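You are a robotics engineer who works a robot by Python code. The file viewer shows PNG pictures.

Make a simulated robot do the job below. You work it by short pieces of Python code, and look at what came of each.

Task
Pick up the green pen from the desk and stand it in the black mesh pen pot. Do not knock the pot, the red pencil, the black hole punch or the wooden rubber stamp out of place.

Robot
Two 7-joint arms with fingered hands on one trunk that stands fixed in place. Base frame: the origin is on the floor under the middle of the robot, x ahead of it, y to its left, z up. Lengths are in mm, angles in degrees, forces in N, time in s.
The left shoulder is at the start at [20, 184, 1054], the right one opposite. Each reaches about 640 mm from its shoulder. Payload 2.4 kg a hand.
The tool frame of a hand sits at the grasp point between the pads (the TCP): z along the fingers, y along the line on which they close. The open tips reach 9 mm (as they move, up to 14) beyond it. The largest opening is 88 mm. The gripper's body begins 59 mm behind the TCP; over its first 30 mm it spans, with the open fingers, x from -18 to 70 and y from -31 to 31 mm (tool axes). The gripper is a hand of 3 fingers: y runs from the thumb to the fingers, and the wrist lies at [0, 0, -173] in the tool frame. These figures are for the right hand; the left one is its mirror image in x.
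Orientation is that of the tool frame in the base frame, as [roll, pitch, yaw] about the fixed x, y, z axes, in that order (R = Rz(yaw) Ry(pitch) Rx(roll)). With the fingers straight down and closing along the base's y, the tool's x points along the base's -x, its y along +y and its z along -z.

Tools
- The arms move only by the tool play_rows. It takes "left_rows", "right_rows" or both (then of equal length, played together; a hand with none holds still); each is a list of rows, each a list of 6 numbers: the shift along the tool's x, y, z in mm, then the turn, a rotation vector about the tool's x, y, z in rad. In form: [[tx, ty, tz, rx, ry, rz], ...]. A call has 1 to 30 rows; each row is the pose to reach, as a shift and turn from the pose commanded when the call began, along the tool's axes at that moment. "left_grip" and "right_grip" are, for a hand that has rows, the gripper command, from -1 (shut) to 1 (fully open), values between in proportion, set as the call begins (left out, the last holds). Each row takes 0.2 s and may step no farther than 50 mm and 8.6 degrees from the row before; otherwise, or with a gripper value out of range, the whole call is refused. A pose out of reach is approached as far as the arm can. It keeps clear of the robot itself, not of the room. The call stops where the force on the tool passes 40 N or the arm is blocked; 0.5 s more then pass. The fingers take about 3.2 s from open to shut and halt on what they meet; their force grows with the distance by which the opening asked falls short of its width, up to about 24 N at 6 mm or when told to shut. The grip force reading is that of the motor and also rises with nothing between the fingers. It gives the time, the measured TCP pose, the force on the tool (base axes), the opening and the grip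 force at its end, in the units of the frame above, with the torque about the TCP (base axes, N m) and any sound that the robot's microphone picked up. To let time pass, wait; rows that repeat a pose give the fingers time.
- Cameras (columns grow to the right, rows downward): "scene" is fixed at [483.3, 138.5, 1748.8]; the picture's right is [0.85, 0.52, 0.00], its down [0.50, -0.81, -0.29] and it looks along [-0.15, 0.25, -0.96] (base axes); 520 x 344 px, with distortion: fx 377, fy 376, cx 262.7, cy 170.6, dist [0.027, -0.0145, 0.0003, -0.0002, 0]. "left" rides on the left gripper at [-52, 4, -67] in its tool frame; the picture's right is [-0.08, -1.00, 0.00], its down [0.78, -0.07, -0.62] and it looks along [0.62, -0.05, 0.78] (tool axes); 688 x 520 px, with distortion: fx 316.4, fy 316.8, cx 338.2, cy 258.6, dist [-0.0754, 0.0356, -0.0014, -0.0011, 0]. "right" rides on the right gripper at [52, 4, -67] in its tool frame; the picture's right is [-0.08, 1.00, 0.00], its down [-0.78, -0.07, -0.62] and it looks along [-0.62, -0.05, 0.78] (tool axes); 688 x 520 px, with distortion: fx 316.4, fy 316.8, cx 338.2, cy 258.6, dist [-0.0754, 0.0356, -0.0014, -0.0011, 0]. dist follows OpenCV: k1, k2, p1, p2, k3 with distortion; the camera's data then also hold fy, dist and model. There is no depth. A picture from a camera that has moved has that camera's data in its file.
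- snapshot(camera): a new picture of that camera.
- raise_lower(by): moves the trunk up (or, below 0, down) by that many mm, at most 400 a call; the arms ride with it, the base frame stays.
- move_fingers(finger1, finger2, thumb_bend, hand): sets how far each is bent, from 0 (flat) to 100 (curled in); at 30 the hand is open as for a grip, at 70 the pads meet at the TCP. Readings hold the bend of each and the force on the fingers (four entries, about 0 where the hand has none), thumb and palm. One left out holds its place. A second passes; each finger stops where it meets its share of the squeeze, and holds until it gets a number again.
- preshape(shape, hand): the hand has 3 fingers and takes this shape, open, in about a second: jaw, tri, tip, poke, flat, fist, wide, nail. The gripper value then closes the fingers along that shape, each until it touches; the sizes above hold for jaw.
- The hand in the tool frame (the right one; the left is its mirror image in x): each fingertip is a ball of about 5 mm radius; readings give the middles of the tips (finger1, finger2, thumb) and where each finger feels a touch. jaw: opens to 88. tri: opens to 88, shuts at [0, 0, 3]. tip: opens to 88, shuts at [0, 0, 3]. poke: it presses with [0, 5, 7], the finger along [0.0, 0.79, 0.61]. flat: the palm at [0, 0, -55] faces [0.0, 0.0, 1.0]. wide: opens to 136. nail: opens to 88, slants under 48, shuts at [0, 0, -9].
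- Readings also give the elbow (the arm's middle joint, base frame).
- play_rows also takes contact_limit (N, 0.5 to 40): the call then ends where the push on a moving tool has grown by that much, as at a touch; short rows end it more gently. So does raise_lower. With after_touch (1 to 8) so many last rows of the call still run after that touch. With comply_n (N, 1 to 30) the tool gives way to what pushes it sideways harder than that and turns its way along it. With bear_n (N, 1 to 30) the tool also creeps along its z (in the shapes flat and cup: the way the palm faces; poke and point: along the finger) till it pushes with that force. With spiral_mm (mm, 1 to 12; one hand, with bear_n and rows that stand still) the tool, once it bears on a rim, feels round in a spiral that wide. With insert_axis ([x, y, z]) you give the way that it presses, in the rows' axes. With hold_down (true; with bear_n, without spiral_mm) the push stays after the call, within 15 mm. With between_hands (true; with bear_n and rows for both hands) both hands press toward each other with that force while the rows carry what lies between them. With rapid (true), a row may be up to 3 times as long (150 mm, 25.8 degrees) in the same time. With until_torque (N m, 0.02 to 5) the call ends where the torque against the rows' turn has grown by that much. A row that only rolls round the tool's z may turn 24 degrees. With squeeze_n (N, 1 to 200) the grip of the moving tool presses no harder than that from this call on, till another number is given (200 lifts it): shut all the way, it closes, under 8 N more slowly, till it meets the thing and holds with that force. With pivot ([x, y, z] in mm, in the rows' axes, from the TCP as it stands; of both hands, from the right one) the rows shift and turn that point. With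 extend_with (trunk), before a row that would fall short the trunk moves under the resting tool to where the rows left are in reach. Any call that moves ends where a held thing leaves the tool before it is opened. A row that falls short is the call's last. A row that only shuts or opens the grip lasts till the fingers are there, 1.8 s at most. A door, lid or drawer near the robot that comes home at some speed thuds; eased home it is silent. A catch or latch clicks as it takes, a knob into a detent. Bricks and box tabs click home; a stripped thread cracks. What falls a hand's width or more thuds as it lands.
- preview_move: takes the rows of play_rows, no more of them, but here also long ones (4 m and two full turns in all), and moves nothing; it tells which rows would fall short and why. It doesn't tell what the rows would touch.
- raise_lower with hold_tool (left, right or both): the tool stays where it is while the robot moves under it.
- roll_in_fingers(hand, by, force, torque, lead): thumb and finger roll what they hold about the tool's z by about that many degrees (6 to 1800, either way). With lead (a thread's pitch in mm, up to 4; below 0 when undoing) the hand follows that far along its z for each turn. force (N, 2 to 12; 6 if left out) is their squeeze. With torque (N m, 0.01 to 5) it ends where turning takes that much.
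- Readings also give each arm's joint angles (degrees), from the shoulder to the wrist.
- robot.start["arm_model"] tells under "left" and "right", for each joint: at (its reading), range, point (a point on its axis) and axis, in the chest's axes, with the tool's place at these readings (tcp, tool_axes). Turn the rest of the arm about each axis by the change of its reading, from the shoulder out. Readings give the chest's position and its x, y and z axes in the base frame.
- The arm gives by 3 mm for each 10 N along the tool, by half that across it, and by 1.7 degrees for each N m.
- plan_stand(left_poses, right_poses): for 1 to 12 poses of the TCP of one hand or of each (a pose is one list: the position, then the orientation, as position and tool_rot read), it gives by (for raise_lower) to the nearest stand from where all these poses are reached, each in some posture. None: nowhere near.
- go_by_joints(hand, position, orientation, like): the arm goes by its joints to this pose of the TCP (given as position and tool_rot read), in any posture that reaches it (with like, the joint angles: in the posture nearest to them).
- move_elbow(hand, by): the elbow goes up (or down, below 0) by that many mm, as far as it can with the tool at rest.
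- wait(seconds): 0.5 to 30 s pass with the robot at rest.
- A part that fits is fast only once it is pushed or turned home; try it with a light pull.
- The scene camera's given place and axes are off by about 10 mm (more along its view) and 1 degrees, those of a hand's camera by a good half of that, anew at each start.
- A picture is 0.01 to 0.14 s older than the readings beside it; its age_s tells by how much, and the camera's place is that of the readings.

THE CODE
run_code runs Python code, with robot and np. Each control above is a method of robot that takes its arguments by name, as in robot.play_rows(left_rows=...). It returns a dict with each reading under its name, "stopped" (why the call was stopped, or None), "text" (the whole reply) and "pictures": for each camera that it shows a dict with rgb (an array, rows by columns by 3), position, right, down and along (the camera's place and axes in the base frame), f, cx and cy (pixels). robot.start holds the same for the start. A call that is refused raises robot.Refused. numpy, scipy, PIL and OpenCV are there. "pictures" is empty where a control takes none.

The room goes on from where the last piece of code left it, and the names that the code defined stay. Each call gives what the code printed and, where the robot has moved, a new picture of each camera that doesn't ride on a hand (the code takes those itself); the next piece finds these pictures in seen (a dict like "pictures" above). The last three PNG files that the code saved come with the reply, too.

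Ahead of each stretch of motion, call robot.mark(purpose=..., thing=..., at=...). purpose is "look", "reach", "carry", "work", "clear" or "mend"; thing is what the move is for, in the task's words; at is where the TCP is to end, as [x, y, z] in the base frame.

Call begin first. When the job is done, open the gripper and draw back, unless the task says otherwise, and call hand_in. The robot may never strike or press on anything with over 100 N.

Request:
begin()

```text
The code runs in /workdir/runs/start0.
time_s: 0.0
left_position: [23.7, 391.2, 1137.0]
left_tool_rot: [180.0, 0.0, 179.9]
left_wrist_force: [-0.3, 0.6, -0.1]
left_ft_torque: [0.01, -0.04, -0.01]
left_grip_width: 87.9
left_grip_force: 0.0
left_shape: jaw
left_bend: [30.0, 30.0, 30.0]
left_finger forces: [0.0, 0.0, 0.1, 0.0, 0.1, 0.0]
left_fingertips: [[-7.9, 48.8, 3.0], [8.2, 48.7, 2.5], [0.2, -49.2, 3.6]]
left_joint angles: [148.9, -1.3, -121.2, 102.6, 25.7, -95.2, -32.6]
left_elbow: [128.4, 200.9, 1265.2]
right_position: [325.0, 7.4, 1095.5]
right_tool_rot: [-180.0, 0.1, -180.0]
right_wrist_force: [-0.8, 0.7, 0.4]
right_ft_torque: [0.01, 0.02, 0.01]
right_grip_width: 87.8
right_grip_force: 0.1
right_shape: jaw
right_bend: [30.0, 30.0, 30.0]
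right_finger forces: [0.0, 0.1, 0.0, 0.0, 0.0, 0.0]
right_fingertips: [[8.0, 49.8, 4.3], [-7.7, 48.6, 3.9], [-0.1, -50.3, 2.8]]
right_joint angles: [147.9, -6.0, 47.0, 62.9, -19.2, -90.1, -46.0]
right_elbow: [160.3, -140.7, 1241.6]
trunk travel left (down, up): [-267.0, 563.0]
chest position: [0.5, 0.2, 1052.9]
chest axes: [[1.0, 0.0, -0.0002], [0.0, 1.0, -0.0001], [0.0002, 0.0001, 1.0]]
at 0 s; pictures: scene
```

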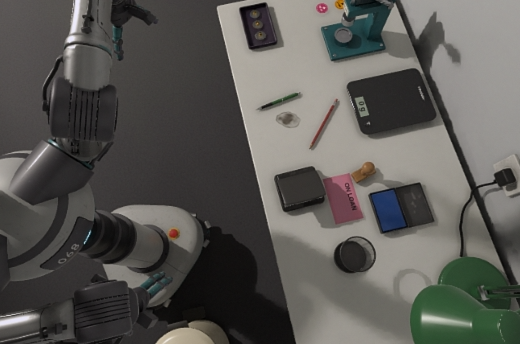

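```python
from PIL import Image
import cv2
print(robot.start.keys())
print(robot.start['arm_model'])
P={}
for c in ['scene','left','right']:
    r=robot.snapshot(camera=c)
    p=r['pictures'][c]; P[c]=p
    print(c,{k:v for k,v in p.items() if k!='rgb'})
    im=Image.fromarray(p['rgb'])
    if c=='scene': im=im.resize((1560,1032),Image.LANCZOS)
    im.save(c+'.png')
```

```text
dict_keys(['stopped', 'text', 'time_s', 'left_position', 'left_tool_rot', 'left_wrist_force', 'left_ft_torque', 'left_grip_width', 'left_grip_force', 'left_shape', 'left_bend', 'left_finger forces', 'left_fingertips', 'left_joint angles', 'left_elbow', 'right_position', 'right_tool_rot', 'right_wrist_force', 'right_ft_torque', 'right_grip_width', 'right_grip_force', 'right_shape', 'right_bend', 'right_finger forces', 'right_fingertips', 'right_joint angles', 'right_elbow', 'trunk travel left (down, up)', 'chest position', 'chest axes', 'pictures', 'arm_model'])
{'left': {'at': [148.92, -1.32, -121.25, 102.6, 25.65, -95.18, -32.59], 'range': [[-66.0, 170.0], [-23.0, 147.0], [-147.0, 147.0], [2.0, 144.0], [-164.0, 164.0], [-115.0, 115.0], [-172.0, 172.0]], 'point': [[19.8, 123.1, 0.2], [19.8, 184.2, 0.3], [56.8, 182.5, 61.7], [131.8, 201.0, 212.6], [104.7, 264.6, 242.5], [24.1, 390.6, 256.2], [24.1, 390.7, 201.2]], 'axis': [[0.0, -1.0, -0.0001], [-0.8566, -0.0001, 0.516], [-0.5159, 0.0232, -0.8563], [-0.7385, -0.5187, 0.4308], [0.5363, -0.8391, -0.091], [0.8426, 0.5385, 0.0003], [0.0001, -0.0008, 1.0]], 'slides': [False, False, False, False, False, False, False], 'tcp': [24.1, 390.8, 83.1], 'tool_axes': [[-1.0, 0.0002, 0.0001], [0.0002, 1.0, 0.0008], [-0.0001, 0.0008, -1.0]]}, 'right': {'at': [147.89, -6.04, 46.98, 62.89, -19.18, -90.08, -46.0], 'range': [[-66.0, 170.0], [-23.0, 147.0], [-147.0, 147.0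], [2.0, 144.0], [-164.0, 164.0], [-115.0, 115.0], [-172.0, 172.0]], 'point': [[19.8, -123.3, 0.2], [19.8, -184.4, 0.2], [57.7, -176.9, 60.7], [160.3, -140.2, 190.5], [217.0, -97.3, 215.5], [324.9, 7.1, 216.0], [325.0, 7.1, 161.0]], 'axis': [[0.0, -1.0, -0.0001], [0.8471, 0.0001, -0.5314], [0.5284, 0.1052, 0.8424], [-0.6575, 0.6784, 0.3277], [0.7188, 0.6952, 0.0031], [0.6952, -0.7188, 0.0009], [0.0019, 0.0005, -1.0]], 'slides': [False, False, False, False, False, False, False], 'tcp': [325.2, 7.1, 42.9], 'tool_axes': [[-1.0, -0.0007, -0.0019], [-0.0007, 1.0, 0.0005], [0.0019, 0.0005, -1.0]]}}
scene {'position': array([ 483.3,  138.5, 1748.8]), 'right': array([0.8512, 0.5248, 0.    ]), 'down': array([ 0.5015, -0.8134, -0.2947]), 'along': array([-0.1547,  0.2509, -0.9556]), 'f': 377.0, 'cx': 262.7, 'cy': 170.6, 'fy': 376.0, 'dist': array([ 0.027 , -0.0145,  0.0003, -0.0002,  0.    ]), 'model': 'radial', 'age_s': 0.104}
left {'position': array([  76.3,  394.4, 1202.5]), 'right': array([ 0.0851, -0.9964,  0.0021]), 'down': array([-0.7799, -0.0653,  0.6225]), 'along': array([-0.6201, -0.0546, -0.7826]), 'f': 316.4, 'cx': 338.2, 'cy': 258.6, 'fy': 316.8, 'dist': array([-0.0754,  0.0356, -0.0014, -0.0011,  0.    ]), 'model': 'radial', 'age_s': 0.112}
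right {'position': array([ 274. ,   12.9, 1162.7]), 'right': array([8.410e-02, 9.965e-01, 5.000e-04]), 'down': array([ 0.7805, -0.0661,  0.6216]), 'along': array([ 0.6195, -0.052 , -0.7833]), 'f': 316.4, 'cx': 338.2, 'cy': 258.6, 'fy': 316.8, 'dist': array([-0.0754,  0.0356, -0.0014, -0.0011,  0.    ]), 'model': 'radial', 'age_s': 0.095}
at 0 s; pictures: scene.png, left.png, right.png
```

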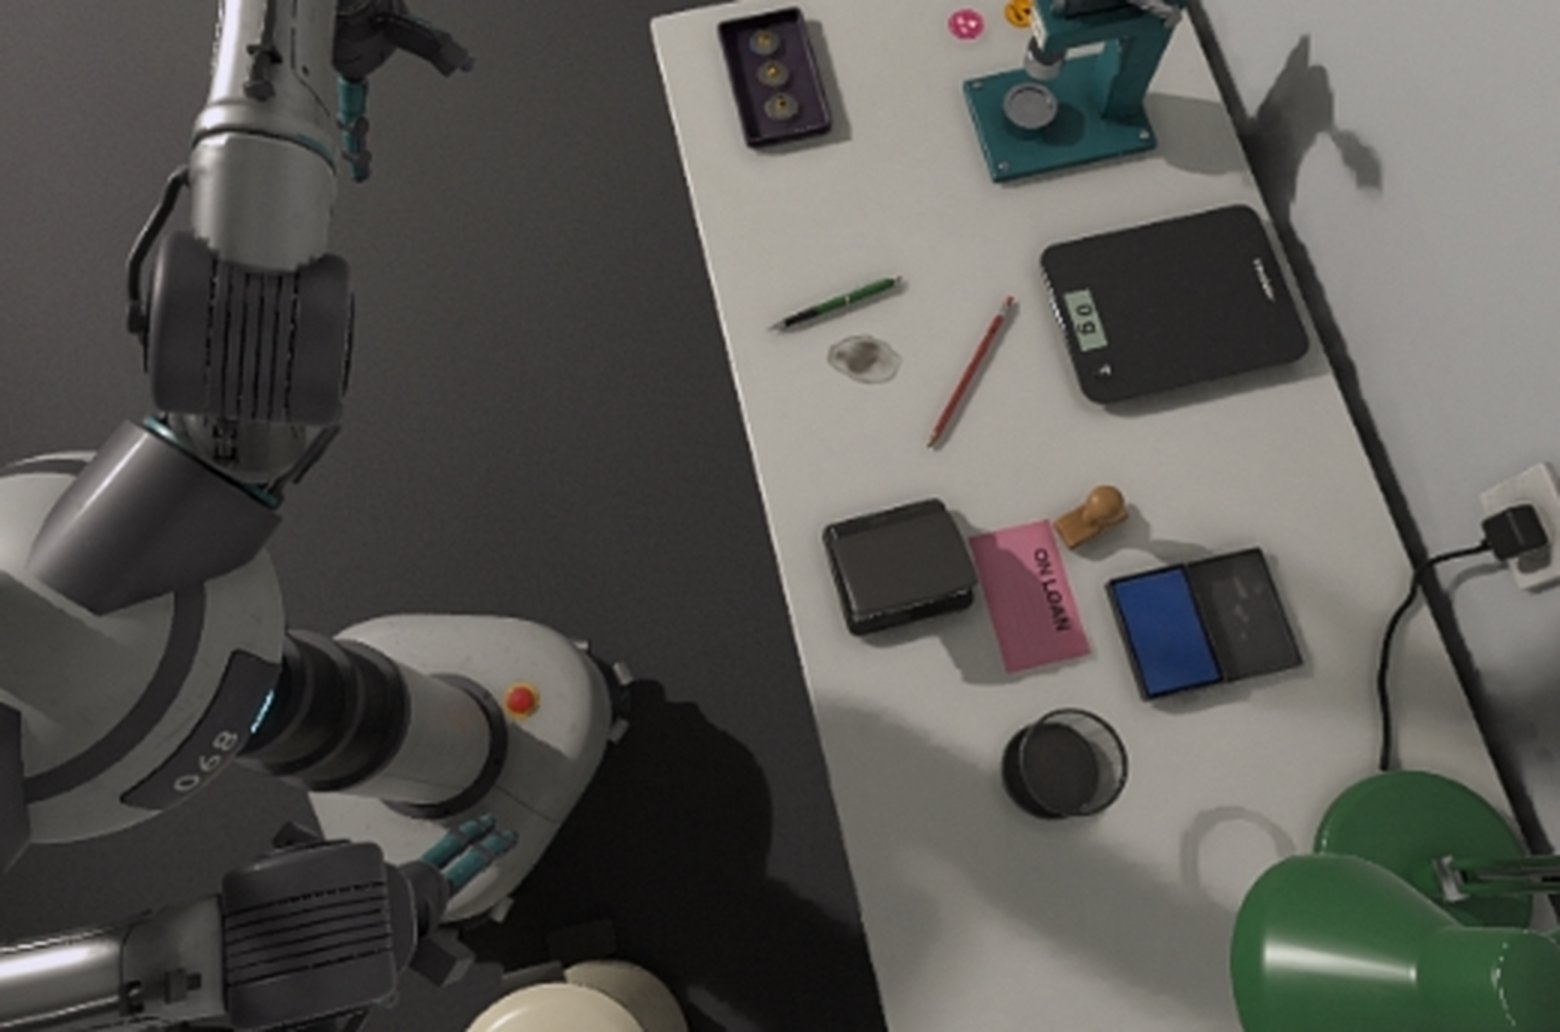

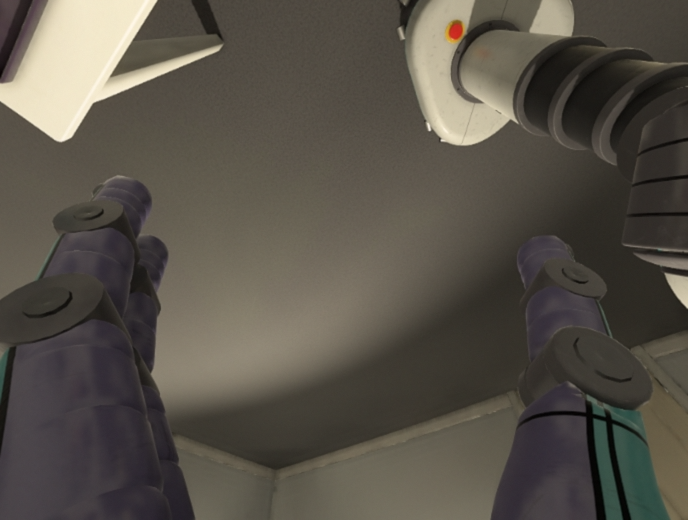

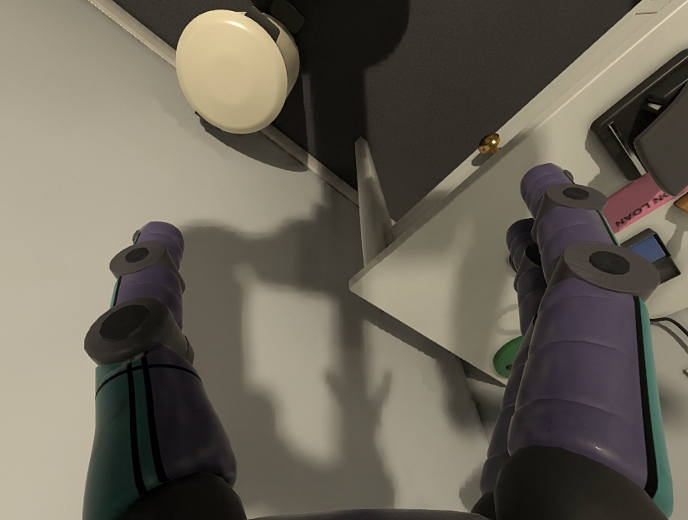

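```python
from scipy.spatial.transform import Rotation as Rot
def K(p): return np.array([[p['f'],0,p['cx']],[0,p['fy'],p['cy']],[0,0,1.]])
def ray(p,u,v):
    n=cv2.undistortPoints(np.array([[[u,v]]],float),K(p),np.array(p['dist'],float))[0,0]
    d=n[0]*np.array(p['right'])+n[1]*np.array(p['down'])+np.array(p['along'])
    return np.array(p['position'],float),d/np.linalg.norm(d)
def onz(p,u,v,z):
    o,d=ray(p,u,v); return o+d*(z-o[2])/d[2]
def tri(*rs):
    A=np.zeros((3,3));b=np.zeros(3)
    for o,d in rs:
        M=np.eye(3)-np.outer(d,d);A+=M;b+=M@o
    x=np.linalg.solve(A,b)
    return x,[round(float(np.linalg.norm(np.cross(x-o,d))),1) for o,d in rs]
def proj(p,X):
    X=np.atleast_2d(X)-np.array(p['position'])
    C=np.stack([X@np.array(p['right']),X@np.array(p['down']),X@np.array(p['along'])],1)
    uv,_=cv2.projectPoints(C.astype(float),np.zeros(3),np.zeros(3),K(p),np.array(p['dist'],float))
    return uv[:,0]
def crop(p,x0,y0,x1,y1,s,name,grid=10):
    from PIL import ImageDraw
    im=Image.fromarray(p['rgb']).crop((x0,y0,x1,y1)).resize(((x1-x0)*s,(y1-y0)*s),Image.BICUBIC)
    d=ImageDraw.Draw(im)
    for x in range((x0//grid+1)*grid,x1,grid):
        X=(x-x0+.5)*s; d.line([(X,0),(X,8)],fill='red'); d.text((X-8,9),str(x),fill='red')
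    for y in range((y0//grid+1)*grid,y1,grid):
        Y=(y-y0+.5)*s; d.line([(0,Y),(8,Y)],fill='red'); d.text((9,Y-5),str(y),fill='red')
    im.save(name)
print(tri(ray(P['scene'],217,6.2),ray(P['left'],62,142)))
crop(P['scene'],240,70,360,160,10,'a.png')
crop(P['scene'],265,150,445,285,7,'b.png')
crop(P['right'],540,40,688,340,4,'c.png')
```

```text
(array([-123.49639522,  829.50668929,  693.04003679]), [0.2, 0.2])
at 0 s; pictures: a.png, b.png, c.png
```

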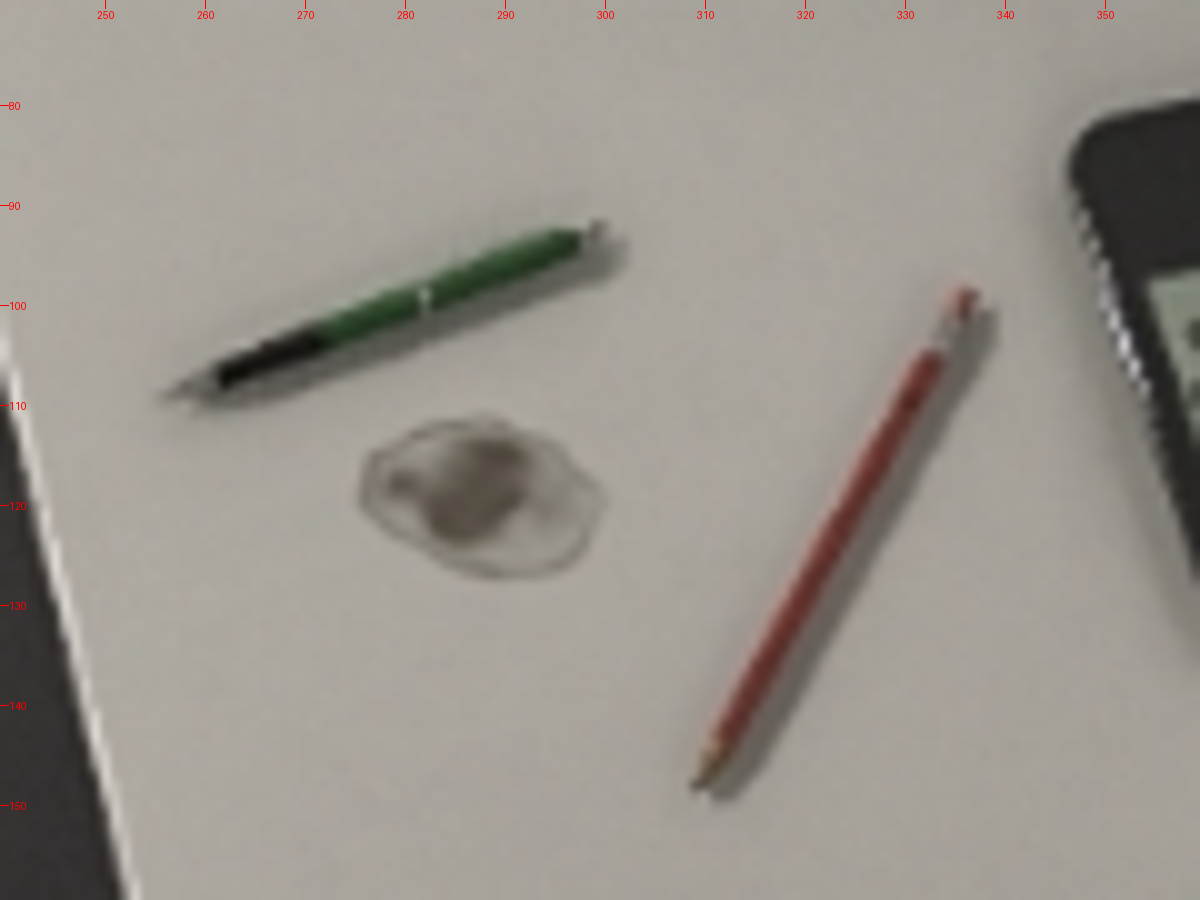

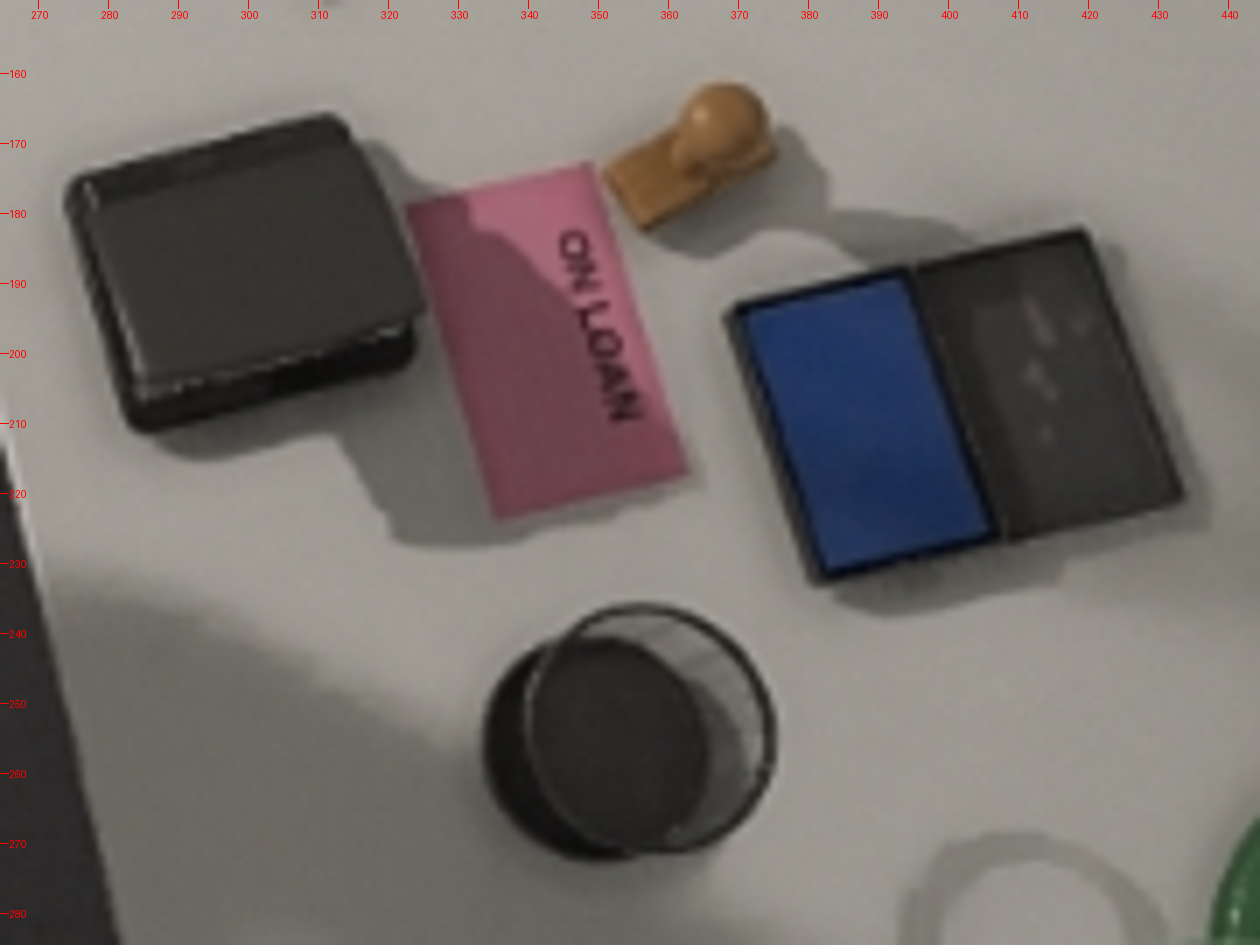

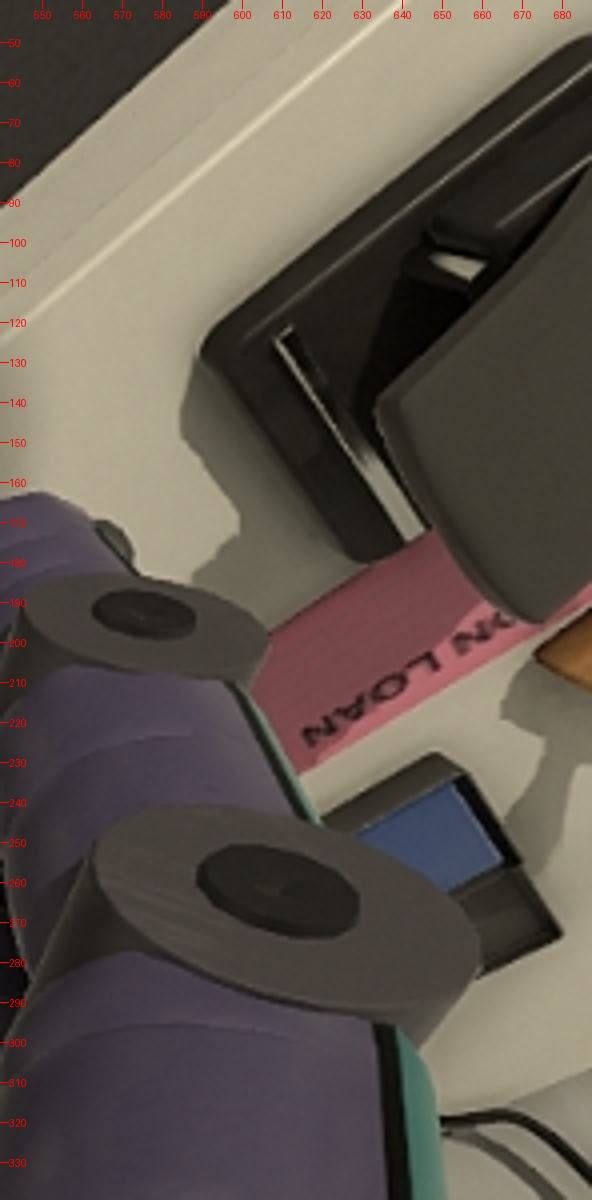

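```python
S=P['scene'];Rr=P['right']
for n,a,b in [('N end',(353.3,207.5),(619,223.5)),('L',(348.7,195.5),(648,207)),('blue c1',(371.2,194.7),(653,235.5)),('blue c2',(392.8,189),(665,255)),('lid',(419.3,182.5),(680,273)),('stamp',(356.3,182.3),(673.5,203.5)),('punch',(283,210),(590.5,127.5))]:
    print(n,tri(ray(S,*a),ray(Rr,*b)))
for z in [700,730,760,800]:
    print(z)
    for n,a in [('tip',(255.8,109.5)),('end',(300.5,92.5)),('potbase',(349.5,256.3)),('pencil1',(309,148.5)),('pencil2',(336.5,98.5)),('edge1',(217,6)),('edge2',(296,343))]:
        print('  ',n,onz(S,*a,z).round(0))
```

```text
N end (array([580.98776639, 447.41337956, 736.51590332]), [5.0, 5.0])
L (array([551.63564706, 470.4242544 , 742.39991779]), [8.1, 8.1])
blue c1 (array([603.08665531, 502.07446093, 748.21055479]), [6.9, 6.9])
blue c2 (array([646.81452128, 546.58649454, 748.10202155]), [5.7, 5.7])
lid (array([700.38511922, 605.39582218, 741.55011638]), [7.4, 7.4])
stamp (array([553.4075471 , 516.9554292 , 733.93841256]), [6.9, 6.9])
punch (array([422.17586291, 340.64988411, 731.7415124 ]), [3.7, 3.7])
700
   tip [192. 570. 700.]
   end [280. 692. 700.]
   potbase [642. 330. 700.]
   pencil1 [394. 544. 700.]
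   pencil2 [385. 732. 700.]
   edge1 [-120.  826.  700.]
   edge2 [626.  67. 700.]
730
   tip [201. 558. 730.]
   end [286. 676. 730.]
   potbase [637. 324. 730.]
   pencil1 [397. 533. 730.]
   pencil2 [388. 715. 730.]
   edge1 [-103.  806.  730.]
   edge2 [622.  69. 730.]
760
   tip [209. 545. 760.]
   end [292. 661. 760.]
   potbase [633. 319. 760.]
   pencil1 [399. 521. 760.]
   pencil2 [391. 698. 760.]
   edge1 [-86. 786. 760.]
   edge2 [618.  71. 760.]
800
   tip [220. 529. 800.]
   end [299. 639. 800.]
   potbase [627. 312. 800.]
   pencil1 [403. 506. 800.]
   pencil2 [394. 676. 800.]
   edge1 [-63. 760. 800.]
   edge2 [613.  74. 800.]
at 0 s; pictures: none, as the robot has not moved
```

```python
from scipy.optimize import least_squares
AM=robot.start['arm_model']['left']
def fk(q,chest=np.array([0.5,0.2,1052.9]),full=False):
    R=np.eye(3);t=np.zeros(3);pts=[]
    for i in range(7):
        a=np.array(AM['axis'][i]);a/=np.linalg.norm(a);p=np.array(AM['point'][i])
        pts.append(R@p+t+chest)
        Ri=Rot.from_rotvec(a*np.radians(q[i]-AM['at'][i])).as_matrix()
        t=t+R@(p-Ri@p);R=R@Ri
    pos=R@np.array(AM['tcp'])+t+chest
    Rt=R@np.array(AM['tool_axes']).T
    return (pos,Rt,pts) if full else (pos,Rt)
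for e in [2,5,10,15,20,25,30,40,50]:
    q=list(AM['at']);q[3]=e
    pos,Rt,pts=fk(q,full=True);print(e,np.linalg.norm(pts[5]-pts[1]).round(1))
def Rfrom(x,z):
    z=np.array(z,float);z/=np.linalg.norm(z);x=np.array(x,float);x=x-z*(x@z);x/=np.linalg.norm(x)
    return np.stack([x,np.cross(z,x),z],1)
def rpy(R): return Rot.from_matrix(R).as_euler('xyz',degrees=True)
def RM(e): return Rot.from_euler('xyz',e,degrees=True).as_matrix()
tip=np.array([201,558,730.]);end=np.array([286,676,730.]);u=(end-tip)/np.linalg.norm(end-tip)
for s in [20,30,40,50,60,72]:
    for tilt in [0,5,10,15]:
        z=np.array([0,0,-1])*np.cos(np.radians(tilt))+u*np.sin(np.radians(tilt))
        r=robot.plan_stand(left_poses=[list(map(float,[*(tip+u*s),*rpy(Rfrom(u,z))]))])
        print(s,tilt,r['text'][:150].replace('\n',' '))
crop(S,90,0,170,70,12,'a.png');crop(S,120,220,200,335,9,'b.png');crop(P['left'],0,0,230,160,5,'c.png')
```

```text
2 460.9
5 461.9
10 462.8
15 462.9
20 462.1
25 460.5
30 457.9
40 450.2
50 439.1
20 0 by: -100.0
20 5 by: -100.0
20 10 by: -100.0
20 15 by: -100.0
30 0 by: None
30 5 by: -100.0
30 10 by: -100.0
30 15 by: -100.0
40 0 by: None
40 5 by: None
40 10 by: -100.0
40 15 by: -100.0
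50 0 by: None
50 5 by: None
50 10 by: -100.0
50 15 by: -100.0
60 0 by: None
60 5 by: None
60 10 by: None
60 15 by: -100.0
72 0 by: None
72 5 by: None
72 10 by: None
72 15 by: None
at 0 s; pictures: scene, a.png, b.png, c.png
```

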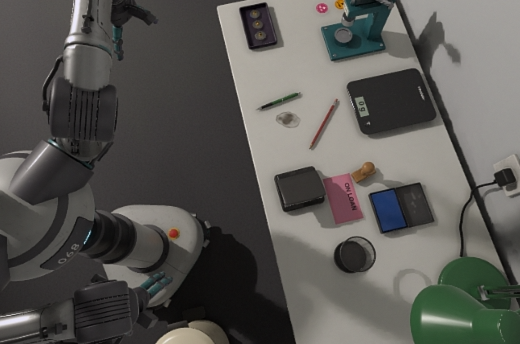

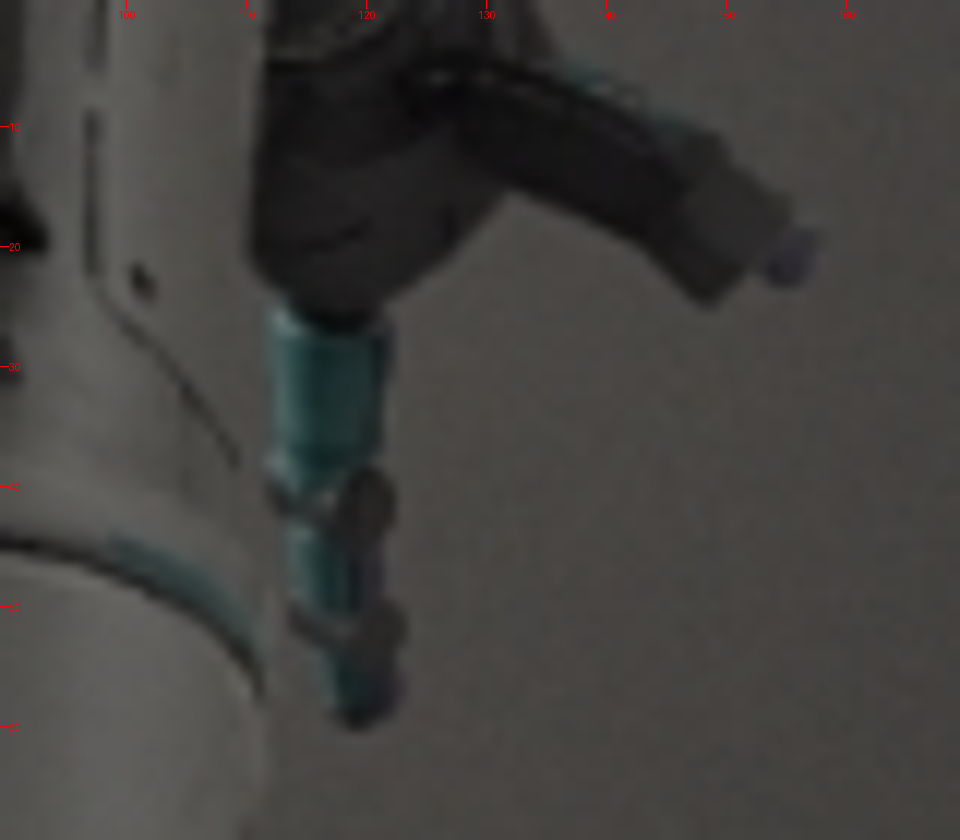

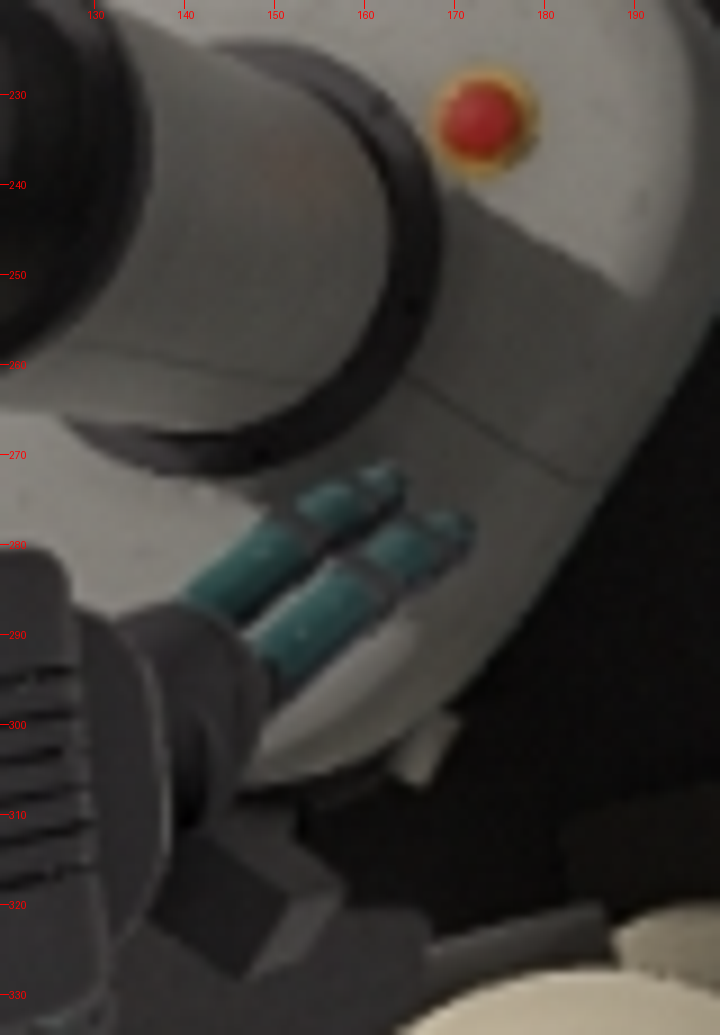

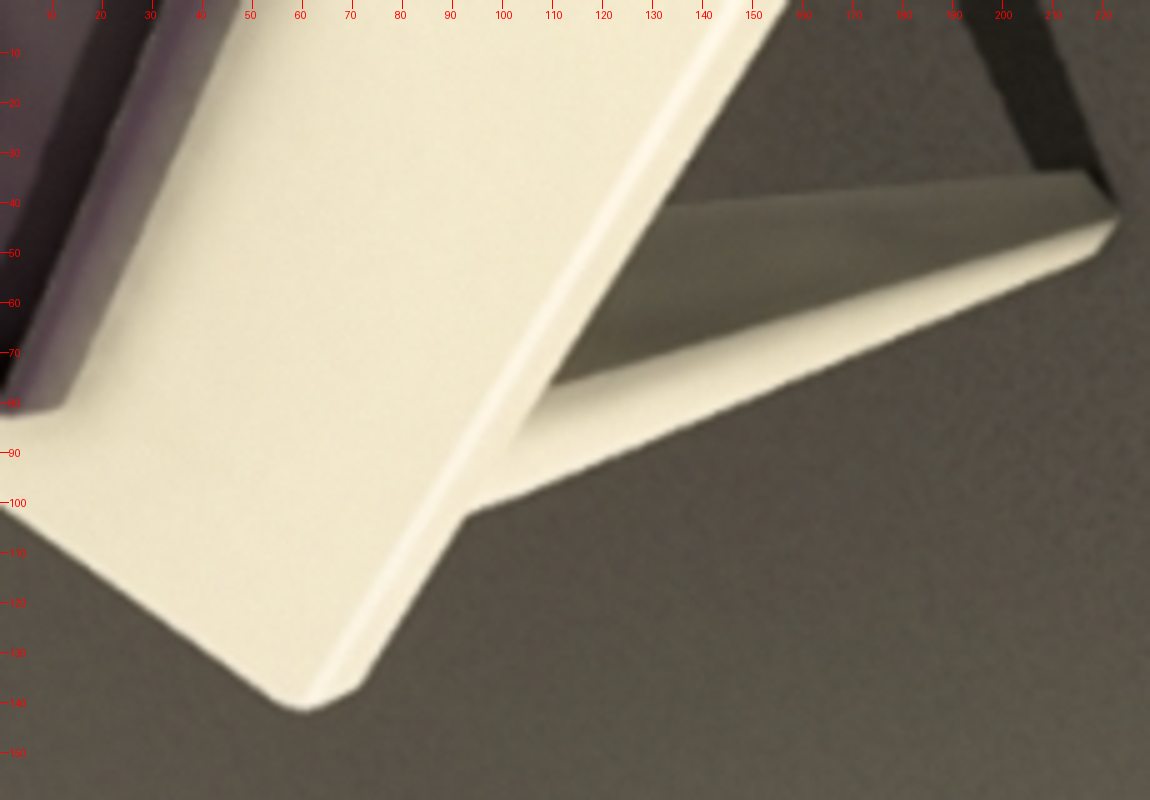

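```python
st=robot.start
def tipsW(r,h):
    return np.array(r[h+'_position'])+np.array(r[h+'_fingertips'])@RM(r[h+'_tool_rot']).T
print(proj(S,tipsW(st,'left')),proj(S,tipsW(st,'right')))
print(proj(P['left'],tipsW(st,'left')),proj(P['right'],tipsW(st,'right')))
def adj(p,e):
    q=dict(p);B=np.stack([p['right'],p['down'],p['along']],1)
    B2=B@Rot.from_rotvec(np.radians(e[3:6])).as_matrix()
    q['position']=np.array(p['position'])+B@e[:3];q['right'],q['down'],q['along']=B2.T
    return q
L=P['left']
feat=[('S',(353.3,207.5),'R',(619,223.5),0),('S',(371.2,194.7),'R',(653,235.5),None),('S',(392.8,189),'R',(665,255),None),('S',(419.3,182.5),'R',(680,273),None),('S',(283,210),'R',(590.5,127.5),3),
 ('S',(217.3,6.3),'L',(59.5,141.5),0),('S',(172.7,233),'L',(456,31),None)]
def res(v):
    C={'S':adj(S,v[:6]),'L':adj(L,v[6:12]),'R':adj(Rr,v[12:18])};z=v[18];r=[]
    r+=list(v[:6]/[6,6,10,.6,.6,.6])+list(v[6:12]/[3.5,3.5,5,.35,.35,.35])+list(v[12:18]/[3.5,3.5,5,.35,.35,.35])
    for i,(a,ua,b,ub,h) in enumerate(feat):
        X=v[21+3*i:24+3*i]
        r+=list((proj(C[a],X)[0]-ua)/.8)+list((proj(C[b],X)[0]-ub)/1.2)
        if h is not None:r.append((X[2]-z-h)/2)
    r+=list((proj(C['S'],tipsW(st,'left')[2])[0]-[120,56.5])/1.5)
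    r+=list((proj(C['S'],tipsW(st,'right')[0])[0]-[161.5,273.8])/1.5)
    r+=list((proj(C['S'],tipsW(st,'right')[1])[0]-[169.3,279])/1.5)
    n=np.array([np.cos(v[19]),np.sin(v[19])])
    for c,uv in [('S',(240.7,106)),('S',(253,158)),('S',(265.5,211)),('L',(146,0)),('L',(62,138)),('R',(640,40)),('R',(540,124))]:
        r.append((onz(C[c],*uv,z)[:2]@n-v[20])/3)
    return np.array(r)
C0={'S':S,'L':L,'R':Rr}
v0=np.r_[np.zeros(18),725,.8,490,np.concatenate([tri(ray(C0[a],*ua),ray(C0[b],*ub))[0] for a,ua,b,ub,h in feat])]
o=least_squares(res,v0);v=o.x
np.set_printoptions(suppress=True,precision=2)
print(v[:21],o.cost,o.fun, v[-3:])
S2=adj(S,v[:6]);z=v[18]
for n,a,h in [('tip',(255.8,109.5),5),('end',(300.5,92.5),5),('potbase',(349.5,256.3),0),('rim',(357.3,253.5),95)]:
    X=onz(S2,*a,z+h);print(n,X,np.linalg.norm(X[:2]-[20,184]))
```

```text
[[145.67331686  20.73847163]
 [138.85361265  16.88977254]
 [110.70511951  56.25225569]] [[152.63375542 275.80325386]
 [159.73537847 281.54570349]
 [118.55521971 334.20702517]]
[[144.42204352 215.90879463]
 [160.30907178 265.65538962]
 [502.52832177 264.19536557]] [[521.39224918 205.30134151]
 [503.36217957 254.27021981]
 [159.94920562 258.67552805]]
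[ -5.53  -0.35  -4.14  -0.15  -0.71  -0.12   0.6    1.48   2.9   -0.13
   0.1   -0.12   0.44   1.97   2.08  -0.07  -0.3    0.34 756.16   0.78
 472.01] 5.290254350224091 [-0.92 -0.06 -0.41 -0.24 -1.18 -0.2   0.17  0.42  0.58 -0.37  0.28 -0.36
  0.13  0.56  0.42 -0.21 -0.87  0.98  0.22 -0.04 -0.14 -0.25  0.2  -0.25
 -0.73 -0.38  0.38  0.05  0.16  0.09 -0.09 -0.17 -0.54 -0.3   0.31  0.51
  0.81  0.25 -0.49  0.1   0.5   0.11  0.11  0.25  0.1  -0.15  0.02 -0.09
 -0.11  0.06 -0.12  0.04 -0.08 -0.49  0.26 -0.07  0.33  0.68  0.37 -0.3
 -0.37 -0.64] [ 66.52 107.65 290.87]
tip [193.94 532.83 761.16] 389.78860984599766
end [276.16 647.96 761.16] 529.9772064930694
potbase [620.34 309.   756.16] 613.219814363302
rim [619.21 307.65 851.16] 611.8313662125078
at 0 s; pictures: none, as the robot has not moved
```

```python
tip=np.array([194,533,761.]);end=np.array([276,648,761.]);u=(end-tip)/np.linalg.norm(end-tip)
kz=np.array([0,0,1.])
def Rgrasp(u,t): return Rfrom(-u,-kz*np.cos(np.radians(t))+u*np.sin(np.radians(t)))
Rg=Rgrasp(u,13);g=tip+u*90
pre=g-Rg[:,2]*105
pot=np.array([620,308,756.]);w=np.r_[pot[:2]-[20,184],0];w/=np.linalg.norm(w)
Rp=Rgrasp(w,87)
def pl(p,R): return list(map(float,[*p,*rpy(R)]))
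for n,p,R in [('pre',pre,Rg),('g',g,Rg),('above',pot+[0,0,215],Rp),('in',pot+[0,0,125],Rp)]:
    print(n,p,robot.plan_stand(left_poses=[pl(p,R)])['text'])
def rows_for(p0,R0,poses):
    return [[*map(float,R0.T@(p-p0)),*map(float,Rot.from_matrix(R0.T@R).as_rotvec())] for p,R in poses]
def ease(n):
    t=np.arange(1,n+1)/n; return t*t*(3-2*t)
def line(p0,R0,p1,R1,n):
    rv=Rot.from_matrix(R0.T@R1).as_rotvec()
    return [(p0+(p1-p0)*s,R0@Rot.from_rotvec(rv*s).as_matrix()) for s in ease(n)]
def pose(r): return np.array(r['left_position'],float),RM(r['left_tool_rot'])
def show(r):
    for k,vv in r.items():
        if k.startswith('left') or k in('stopped','time_s','chest position') or 'sound' in k: print(k,vv)
p0,R0=pose(st)
print(robot.preview_move(left_rows=rows_for(p0,R0,line(p0,R0,pre+[0,0,125],Rg,12)))['text'])
```

```text
pre [232.54 587.05 863.31] by: 0.0
g [246.25 606.28 761.  ] by: None
above [620. 308. 971.] by: None
in [620. 308. 881.] by: None
every row is in reach
left fingertips at the last pose, as now bent (base frame): [[198.0, 622.0, 987.0], [189.0, 610.0, 983.0], [274.0, 559.0, 985.0]]
at 0 s; pictures: scene
```

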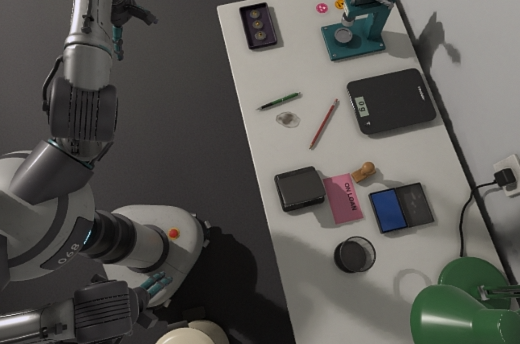

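```python
dz=np.array([0,0,125.])
for s in [60,70,80,90,100,110]:
    gg=tip+u*s
    wr=gg-Rg[:,2]*173
    t=robot.preview_move(left_rows=rows_for(p0,R0,[(pre+dz,Rg),(gg+dz,Rg)]))['text']
    print(s,np.linalg.norm(wr+dz-[20,184,1053]).round(0),t.split('left fingertips')[0])
for d in [570,590,600,610,620,630,640]:
    pp=np.r_[np.array([20,184])+w[:2]*d,881]
    wr=pp-Rp[:,2]*173
    t=robot.preview_move(left_rows=rows_for(p0,R0,[(pre+dz,Rg),(pp+dz+[-30,0,90],Rp),(pp+dz,Rp)]))['text']
    print(d,np.linalg.norm(wr+dz-[20,184,1053]).round(0),t.split('left fingertips')[0])
```

```text
60 411.0 every row is in reach

70 421.0 every row is in reach

80 431.0 every row is in reach

90 441.0 every row is in reach

100 450.0 every row is in reach

110 460.0 every row is in reach

570 399.0 left hand would fall short: row 3 (row 3: joint 2, 5 at its end (1 is at the shoulder); short by 93.0 mm and 0.0 degrees; another posture of the arm reaches the last pose; with extend_with the robot looks for a place from which the rows are in reach)

590 419.0 left hand would fall short: row 3 (row 3: joint 2, 5 at its end (1 is at the shoulder); short by 84.0 mm and 1.0 degrees; another posture of the arm reaches the last pose; with extend_with the robot looks for a place from which the rows are in reach)

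600 429.0 left hand would fall short: row 3 (row 3: joint 5 at its end (1 is at the shoulder); short by 86.0 mm and 0.0 degrees; another posture of the arm reaches the last pose; with extend_with the robot looks for a place from which the rows are in reach)

610 439.0 left hand would fall short: row 3 (row 3: joint 5 at its end (1 is at the shoulder); short by 82.0 mm and 0.0 degrees; another posture of the arm reaches the last pose; with extend_with the robot looks for a place from which the rows are in reach)

620 449.0 left hand would fall short: row 3 (row 3: joint 5 at its end (1 is at the shoulder); short by 76.0 mm and 0.0 degrees; another posture of the arm reaches the last pose; with extend_with the robot looks for a place from which the rows are in reach)

630 459.0 left hand would fall short: row 3 (row 3: joint 5 at its end (1 is at the shoulder); short by 67.0 mm and 0.0 degrees; another posture of the arm reaches the last pose; with extend_with the robot looks for a place from which the rows are in reach)

640 469.0 left hand would fall short: row 3 (row 3: joint 5 at its end (1 is at the shoulder); short by 52.0 mm and 0.0 degrees; no clear posture reaches the last pose from here; with extend_with the robot looks for a place from which the rows are in reach)
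at 0 s; pictures: scene
```

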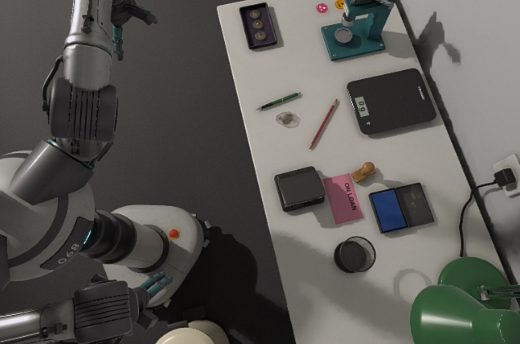

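```python
def azv(a): return np.array([np.cos(np.radians(a)),np.sin(np.radians(a)),0])
azp=np.degrees(np.arctan2(w[1],w[0]));print(azp)
for D in [125,170,210]:
  dz=np.array([0,0,D])
  for pit in [72,80,88]:
    for dy in [-15,0,15]:
        Rp=Rgrasp(azv(azp+dy),pit)
        pp=np.r_[np.array([20,184])+w[:2]*615,881]
        path=[(pre,Rg),(g,Rg),(g+[-5,-10,100],Rg),(np.r_[[20,184]+azv(38)[:2]*560,990],Rgrasp(azv(36+dy/2),50)),(pp+[-5,0,100],Rp),(pp,Rp)]
        t=robot.preview_move(left_rows=rows_for(p0,R0,[(a+dz,b) for a,b in path]))['text']
        wr=[np.linalg.norm(a-b[:,2]*173+dz-[20,184,1053]).round(0) for a,b in path]
        print(D,pit,dy,np.array(wr),t.split('left fingertips')[0][:170].strip())
```

```text
11.676737830953995
125 72 -15 [430. 441. 441. 463. 466. 458.] left hand would fall short: row 5 (row 5: the arm is stretched; short by 10.0 mm and 1.0 degrees; another posture of the arm reaches the last pose; with extend_with the r
125 72 0 [430. 441. 441. 461. 458. 451.] every row is in reach
125 72 15 [430. 441. 441. 462. 465. 458.] left hand would fall short: row 5 (row 5: the arm is stretched; short by 11.0 mm and 1.0 degrees; another posture of the arm reaches the last pose; with extend_with the r
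125 80 -15 [430. 441. 441. 463. 455. 453.] every row is in reach
125 80 0 [430. 441. 441. 461. 448. 445.] every row is in reach
125 80 15 [430. 441. 441. 462. 455. 453.] every row is in reach
125 88 -15 [430. 441. 441. 463. 449. 452.] every row is in reach
125 88 0 [430. 441. 441. 461. 441. 444.] left hand would fall short: row 6 (row 6: joint 5 at its end (1 is at the shoulder); short by 74.0 mm and 0.0 degrees; another posture of the arm reaches the last pose; w
125 88 15 [430. 441. 441. 462. 449. 452.] every row is in reach
170 72 -15 [443. 443. 454. 482. 478. 461.] left hand would fall short: row 4, 5, 6 (row 4: the arm is stretched; short by 87.0 mm and 15.0 degrees; another posture of the arm reaches the last pose; with extend_wit
170 72 0 [443. 443. 454. 480. 471. 453.] left hand would fall short: row 4, 5 (row 4: the arm is stretched; short by 77.0 mm and 12.0 degrees; another posture of the arm reaches the last pose; with extend_with t
170 72 15 [443. 443. 454. 481. 478. 461.] left hand would fall short: row 4, 5, 6 (row 4: the arm is stretched; short by 77.0 mm and 12.0 degrees; another posture of the arm reaches the last pose; with extend_wit
170 80 -15 [443. 443. 454. 482. 466. 453.] left hand would fall short: row 4, 5 (row 4: the arm is stretched; short by 87.0 mm and 15.0 degrees; another posture of the arm reaches the last pose; with extend_with t
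170 80 0 [443. 443. 454. 480. 458. 446.] left hand would fall short: row 4, 5 (row 4: the arm is stretched; short by 77.0 mm and 12.0 degrees; another posture of the arm reaches the last pose; with extend_with t
170 80 15 [443. 443. 454. 481. 466. 453.] left hand would fall short: row 4, 5 (row 4: the arm is stretched; short by 77.0 mm and 12.0 degrees; another posture of the arm reaches the last pose; with extend_with t
170 88 -15 [443. 443. 454. 482. 457. 450.] left hand would fall short: row 4, 5 (row 4: the arm is stretched; short by 87.0 mm and 15.0 degrees; another posture of the arm reaches the last pose; with extend_with t
170 88 0 [443. 443. 454. 480. 449. 442.] left hand would fall short: row 4 (row 4: the arm is stretched; short by 77.0 mm and 12.0 degrees; another posture of the arm reaches the last pose; with extend_with the
170 88 15 [443. 443. 454. 481. 457. 450.] left hand would fall short: row 4 (row 4: the arm is stretched; short by 77.0 mm and 12.0 degrees; another posture of the arm reaches the last pose; with extend_with the
210 72 -15 [458. 449. 468. 501. 492. 467.] left hand would fall short: row 3, 4, 5, 6 (row 3: the arm is stretched; short by 12.0 mm and 0.0 degrees; the last pose is in reach with the trunk moved by 50.0 mm; with
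210 72 0 [458. 449. 468. 499. 485. 460.] left hand would fall short: row 3, 4, 5, 6 (row 3: the arm is stretched; short by 12.0 mm and 0.0 degrees; another posture of the arm reaches the last pose; with extend_w
210 72 15 [458. 449. 468. 500. 492. 467.] left hand would fall short: row 3, 4, 5, 6 (row 3: the arm is stretched; short by 12.0 mm and 0.0 degrees; the last pose is in reach with the trunk moved by 50.0 mm; with
210 80 -15 [458. 449. 468. 501. 478. 458.] left hand would fall short: row 3, 4, 5, 6 (row 3: the arm is stretched; short by 12.0 mm and 0.0 degrees; another posture of the arm reaches the last pose; with extend_w
210 80 0 [458. 449. 468. 499. 471. 450.] left hand would fall short: row 3, 4, 5 (row 3: the arm is stretched; short by 12.0 mm and 0.0 degrees; another posture of the arm reaches the last pose; with extend_with
210 80 15 [458. 449. 468. 500. 478. 458.] left hand would fall short: row 3, 4, 5, 6 (row 3: the arm is stretched; short by 12.0 mm and 0.0 degrees; another posture of the arm reaches the last pose; with extend_w
210 88 -15 [458. 449. 468. 501. 468. 452.] left hand would fall short: row 3, 4, 5 (row 3: the arm is stretched; short by 12.0 mm and 0.0 degrees; another posture of the arm reaches the last pose; with extend_with
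210 88 0 [458. 449. 468. 499. 460. 444.] left hand would fall short: row 3, 4, 5 (row 3: the arm is stretched; short by 12.0 mm and 0.0 degrees; another posture of the arm reaches the last pose; with extend_with
210 88 15 [458. 449. 468. 500. 468. 452.] left hand would fall short: row 3, 4, 5 (row 3: the arm is stretched; short by 12.0 mm and 0.0 degrees; another posture of the arm reaches the last pose; with extend_with
at 0 s; pictures: scene
```

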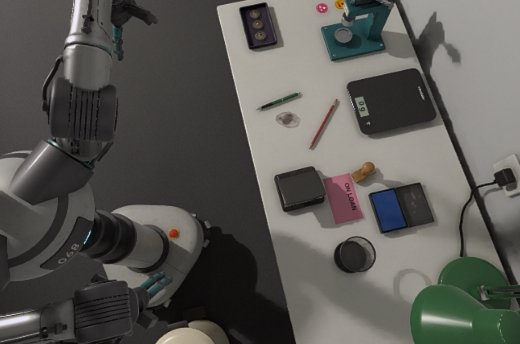

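```python
robot.mark(purpose='reach',thing='green pen',at=list(map(float,pre)))
r=robot.raise_lower(by=-125)
r=robot.preshape(shape='nail',hand='left');show(r)
pc,Rc=pose(r)
r=robot.play_rows(left_rows=rows_for(pc,Rc,line(pc,Rc,pre,Rg,12)),left_grip=-0.35)
show(r);print(r['pictures'].keys())
pc,Rc=pre,Rg
r1=robot.snapshot(camera='left');L1=r1['pictures']['left'];Image.fromarray(L1['rgb']).resize((1376,1040),Image.BICUBIC).save('a.png')
S1=robot.snapshot(camera='scene')['pictures']['scene'];crop(S1,200,40,360,160,7,'b.png')
rA=r
```

```text
stopped None
time_s 2.9
left_position [23.1, 391.3, 1010.5]
left_tool_rot [180.0, 0.0, 179.9]
left_wrist_force [0.0, -0.7, 0.5]
left_ft_torque [0.0, 0.0, -0.01]
left_grip_width 87.9
left_grip_force 0.0
left_shape nail
left_bend [30.0, 30.0, 30.0]
left_finger forces [0.0, 0.0, 0.0, 0.0, 0.1, 0.0]
left_fingertips [[-7.9, 48.8, 3.0], [8.2, 48.7, 2.5], [0.2, -49.2, 3.6]]
left_joint angles [148.9, -1.3, -121.2, 102.5, 25.7, -95.3, -32.5]
left_elbow [132.2, 202.4, 1140.3]
chest position [0.2, 0.4, 928.4]
stopped None
time_s 5.7
left_position [235.5, 587.4, 863.8]
left_tool_rot [-180.0, 13.0, -125.5]
left_wrist_force [0.0, -0.8, 0.0]
left_ft_torque [0.01, -0.02, -0.02]
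left_grip_width 27.7
left_grip_force 0.0
left_shape nail
left_bend [62.0, 62.0, 42.0]
left_finger forces [0.0, 0.0, 0.1, 0.1, 0.0, 0.0]
left_fingertips [[-8.1, 18.4, -9.2], [8.1, 19.4, -9.0], [-0.4, -19.3, -10.2]]
left_joint angles [116.0, 32.7, -92.8, 56.1, 73.2, -82.0, 54.3]
left_elbow [188.8, 336.6, 1012.3]
left joints allow a turn about the tool's z of [270.0, -120.0]
chest position [0.2, 0.5, 928.3]
dict_keys([])
at 6 s; pictures: scene, a.png, b.png
```

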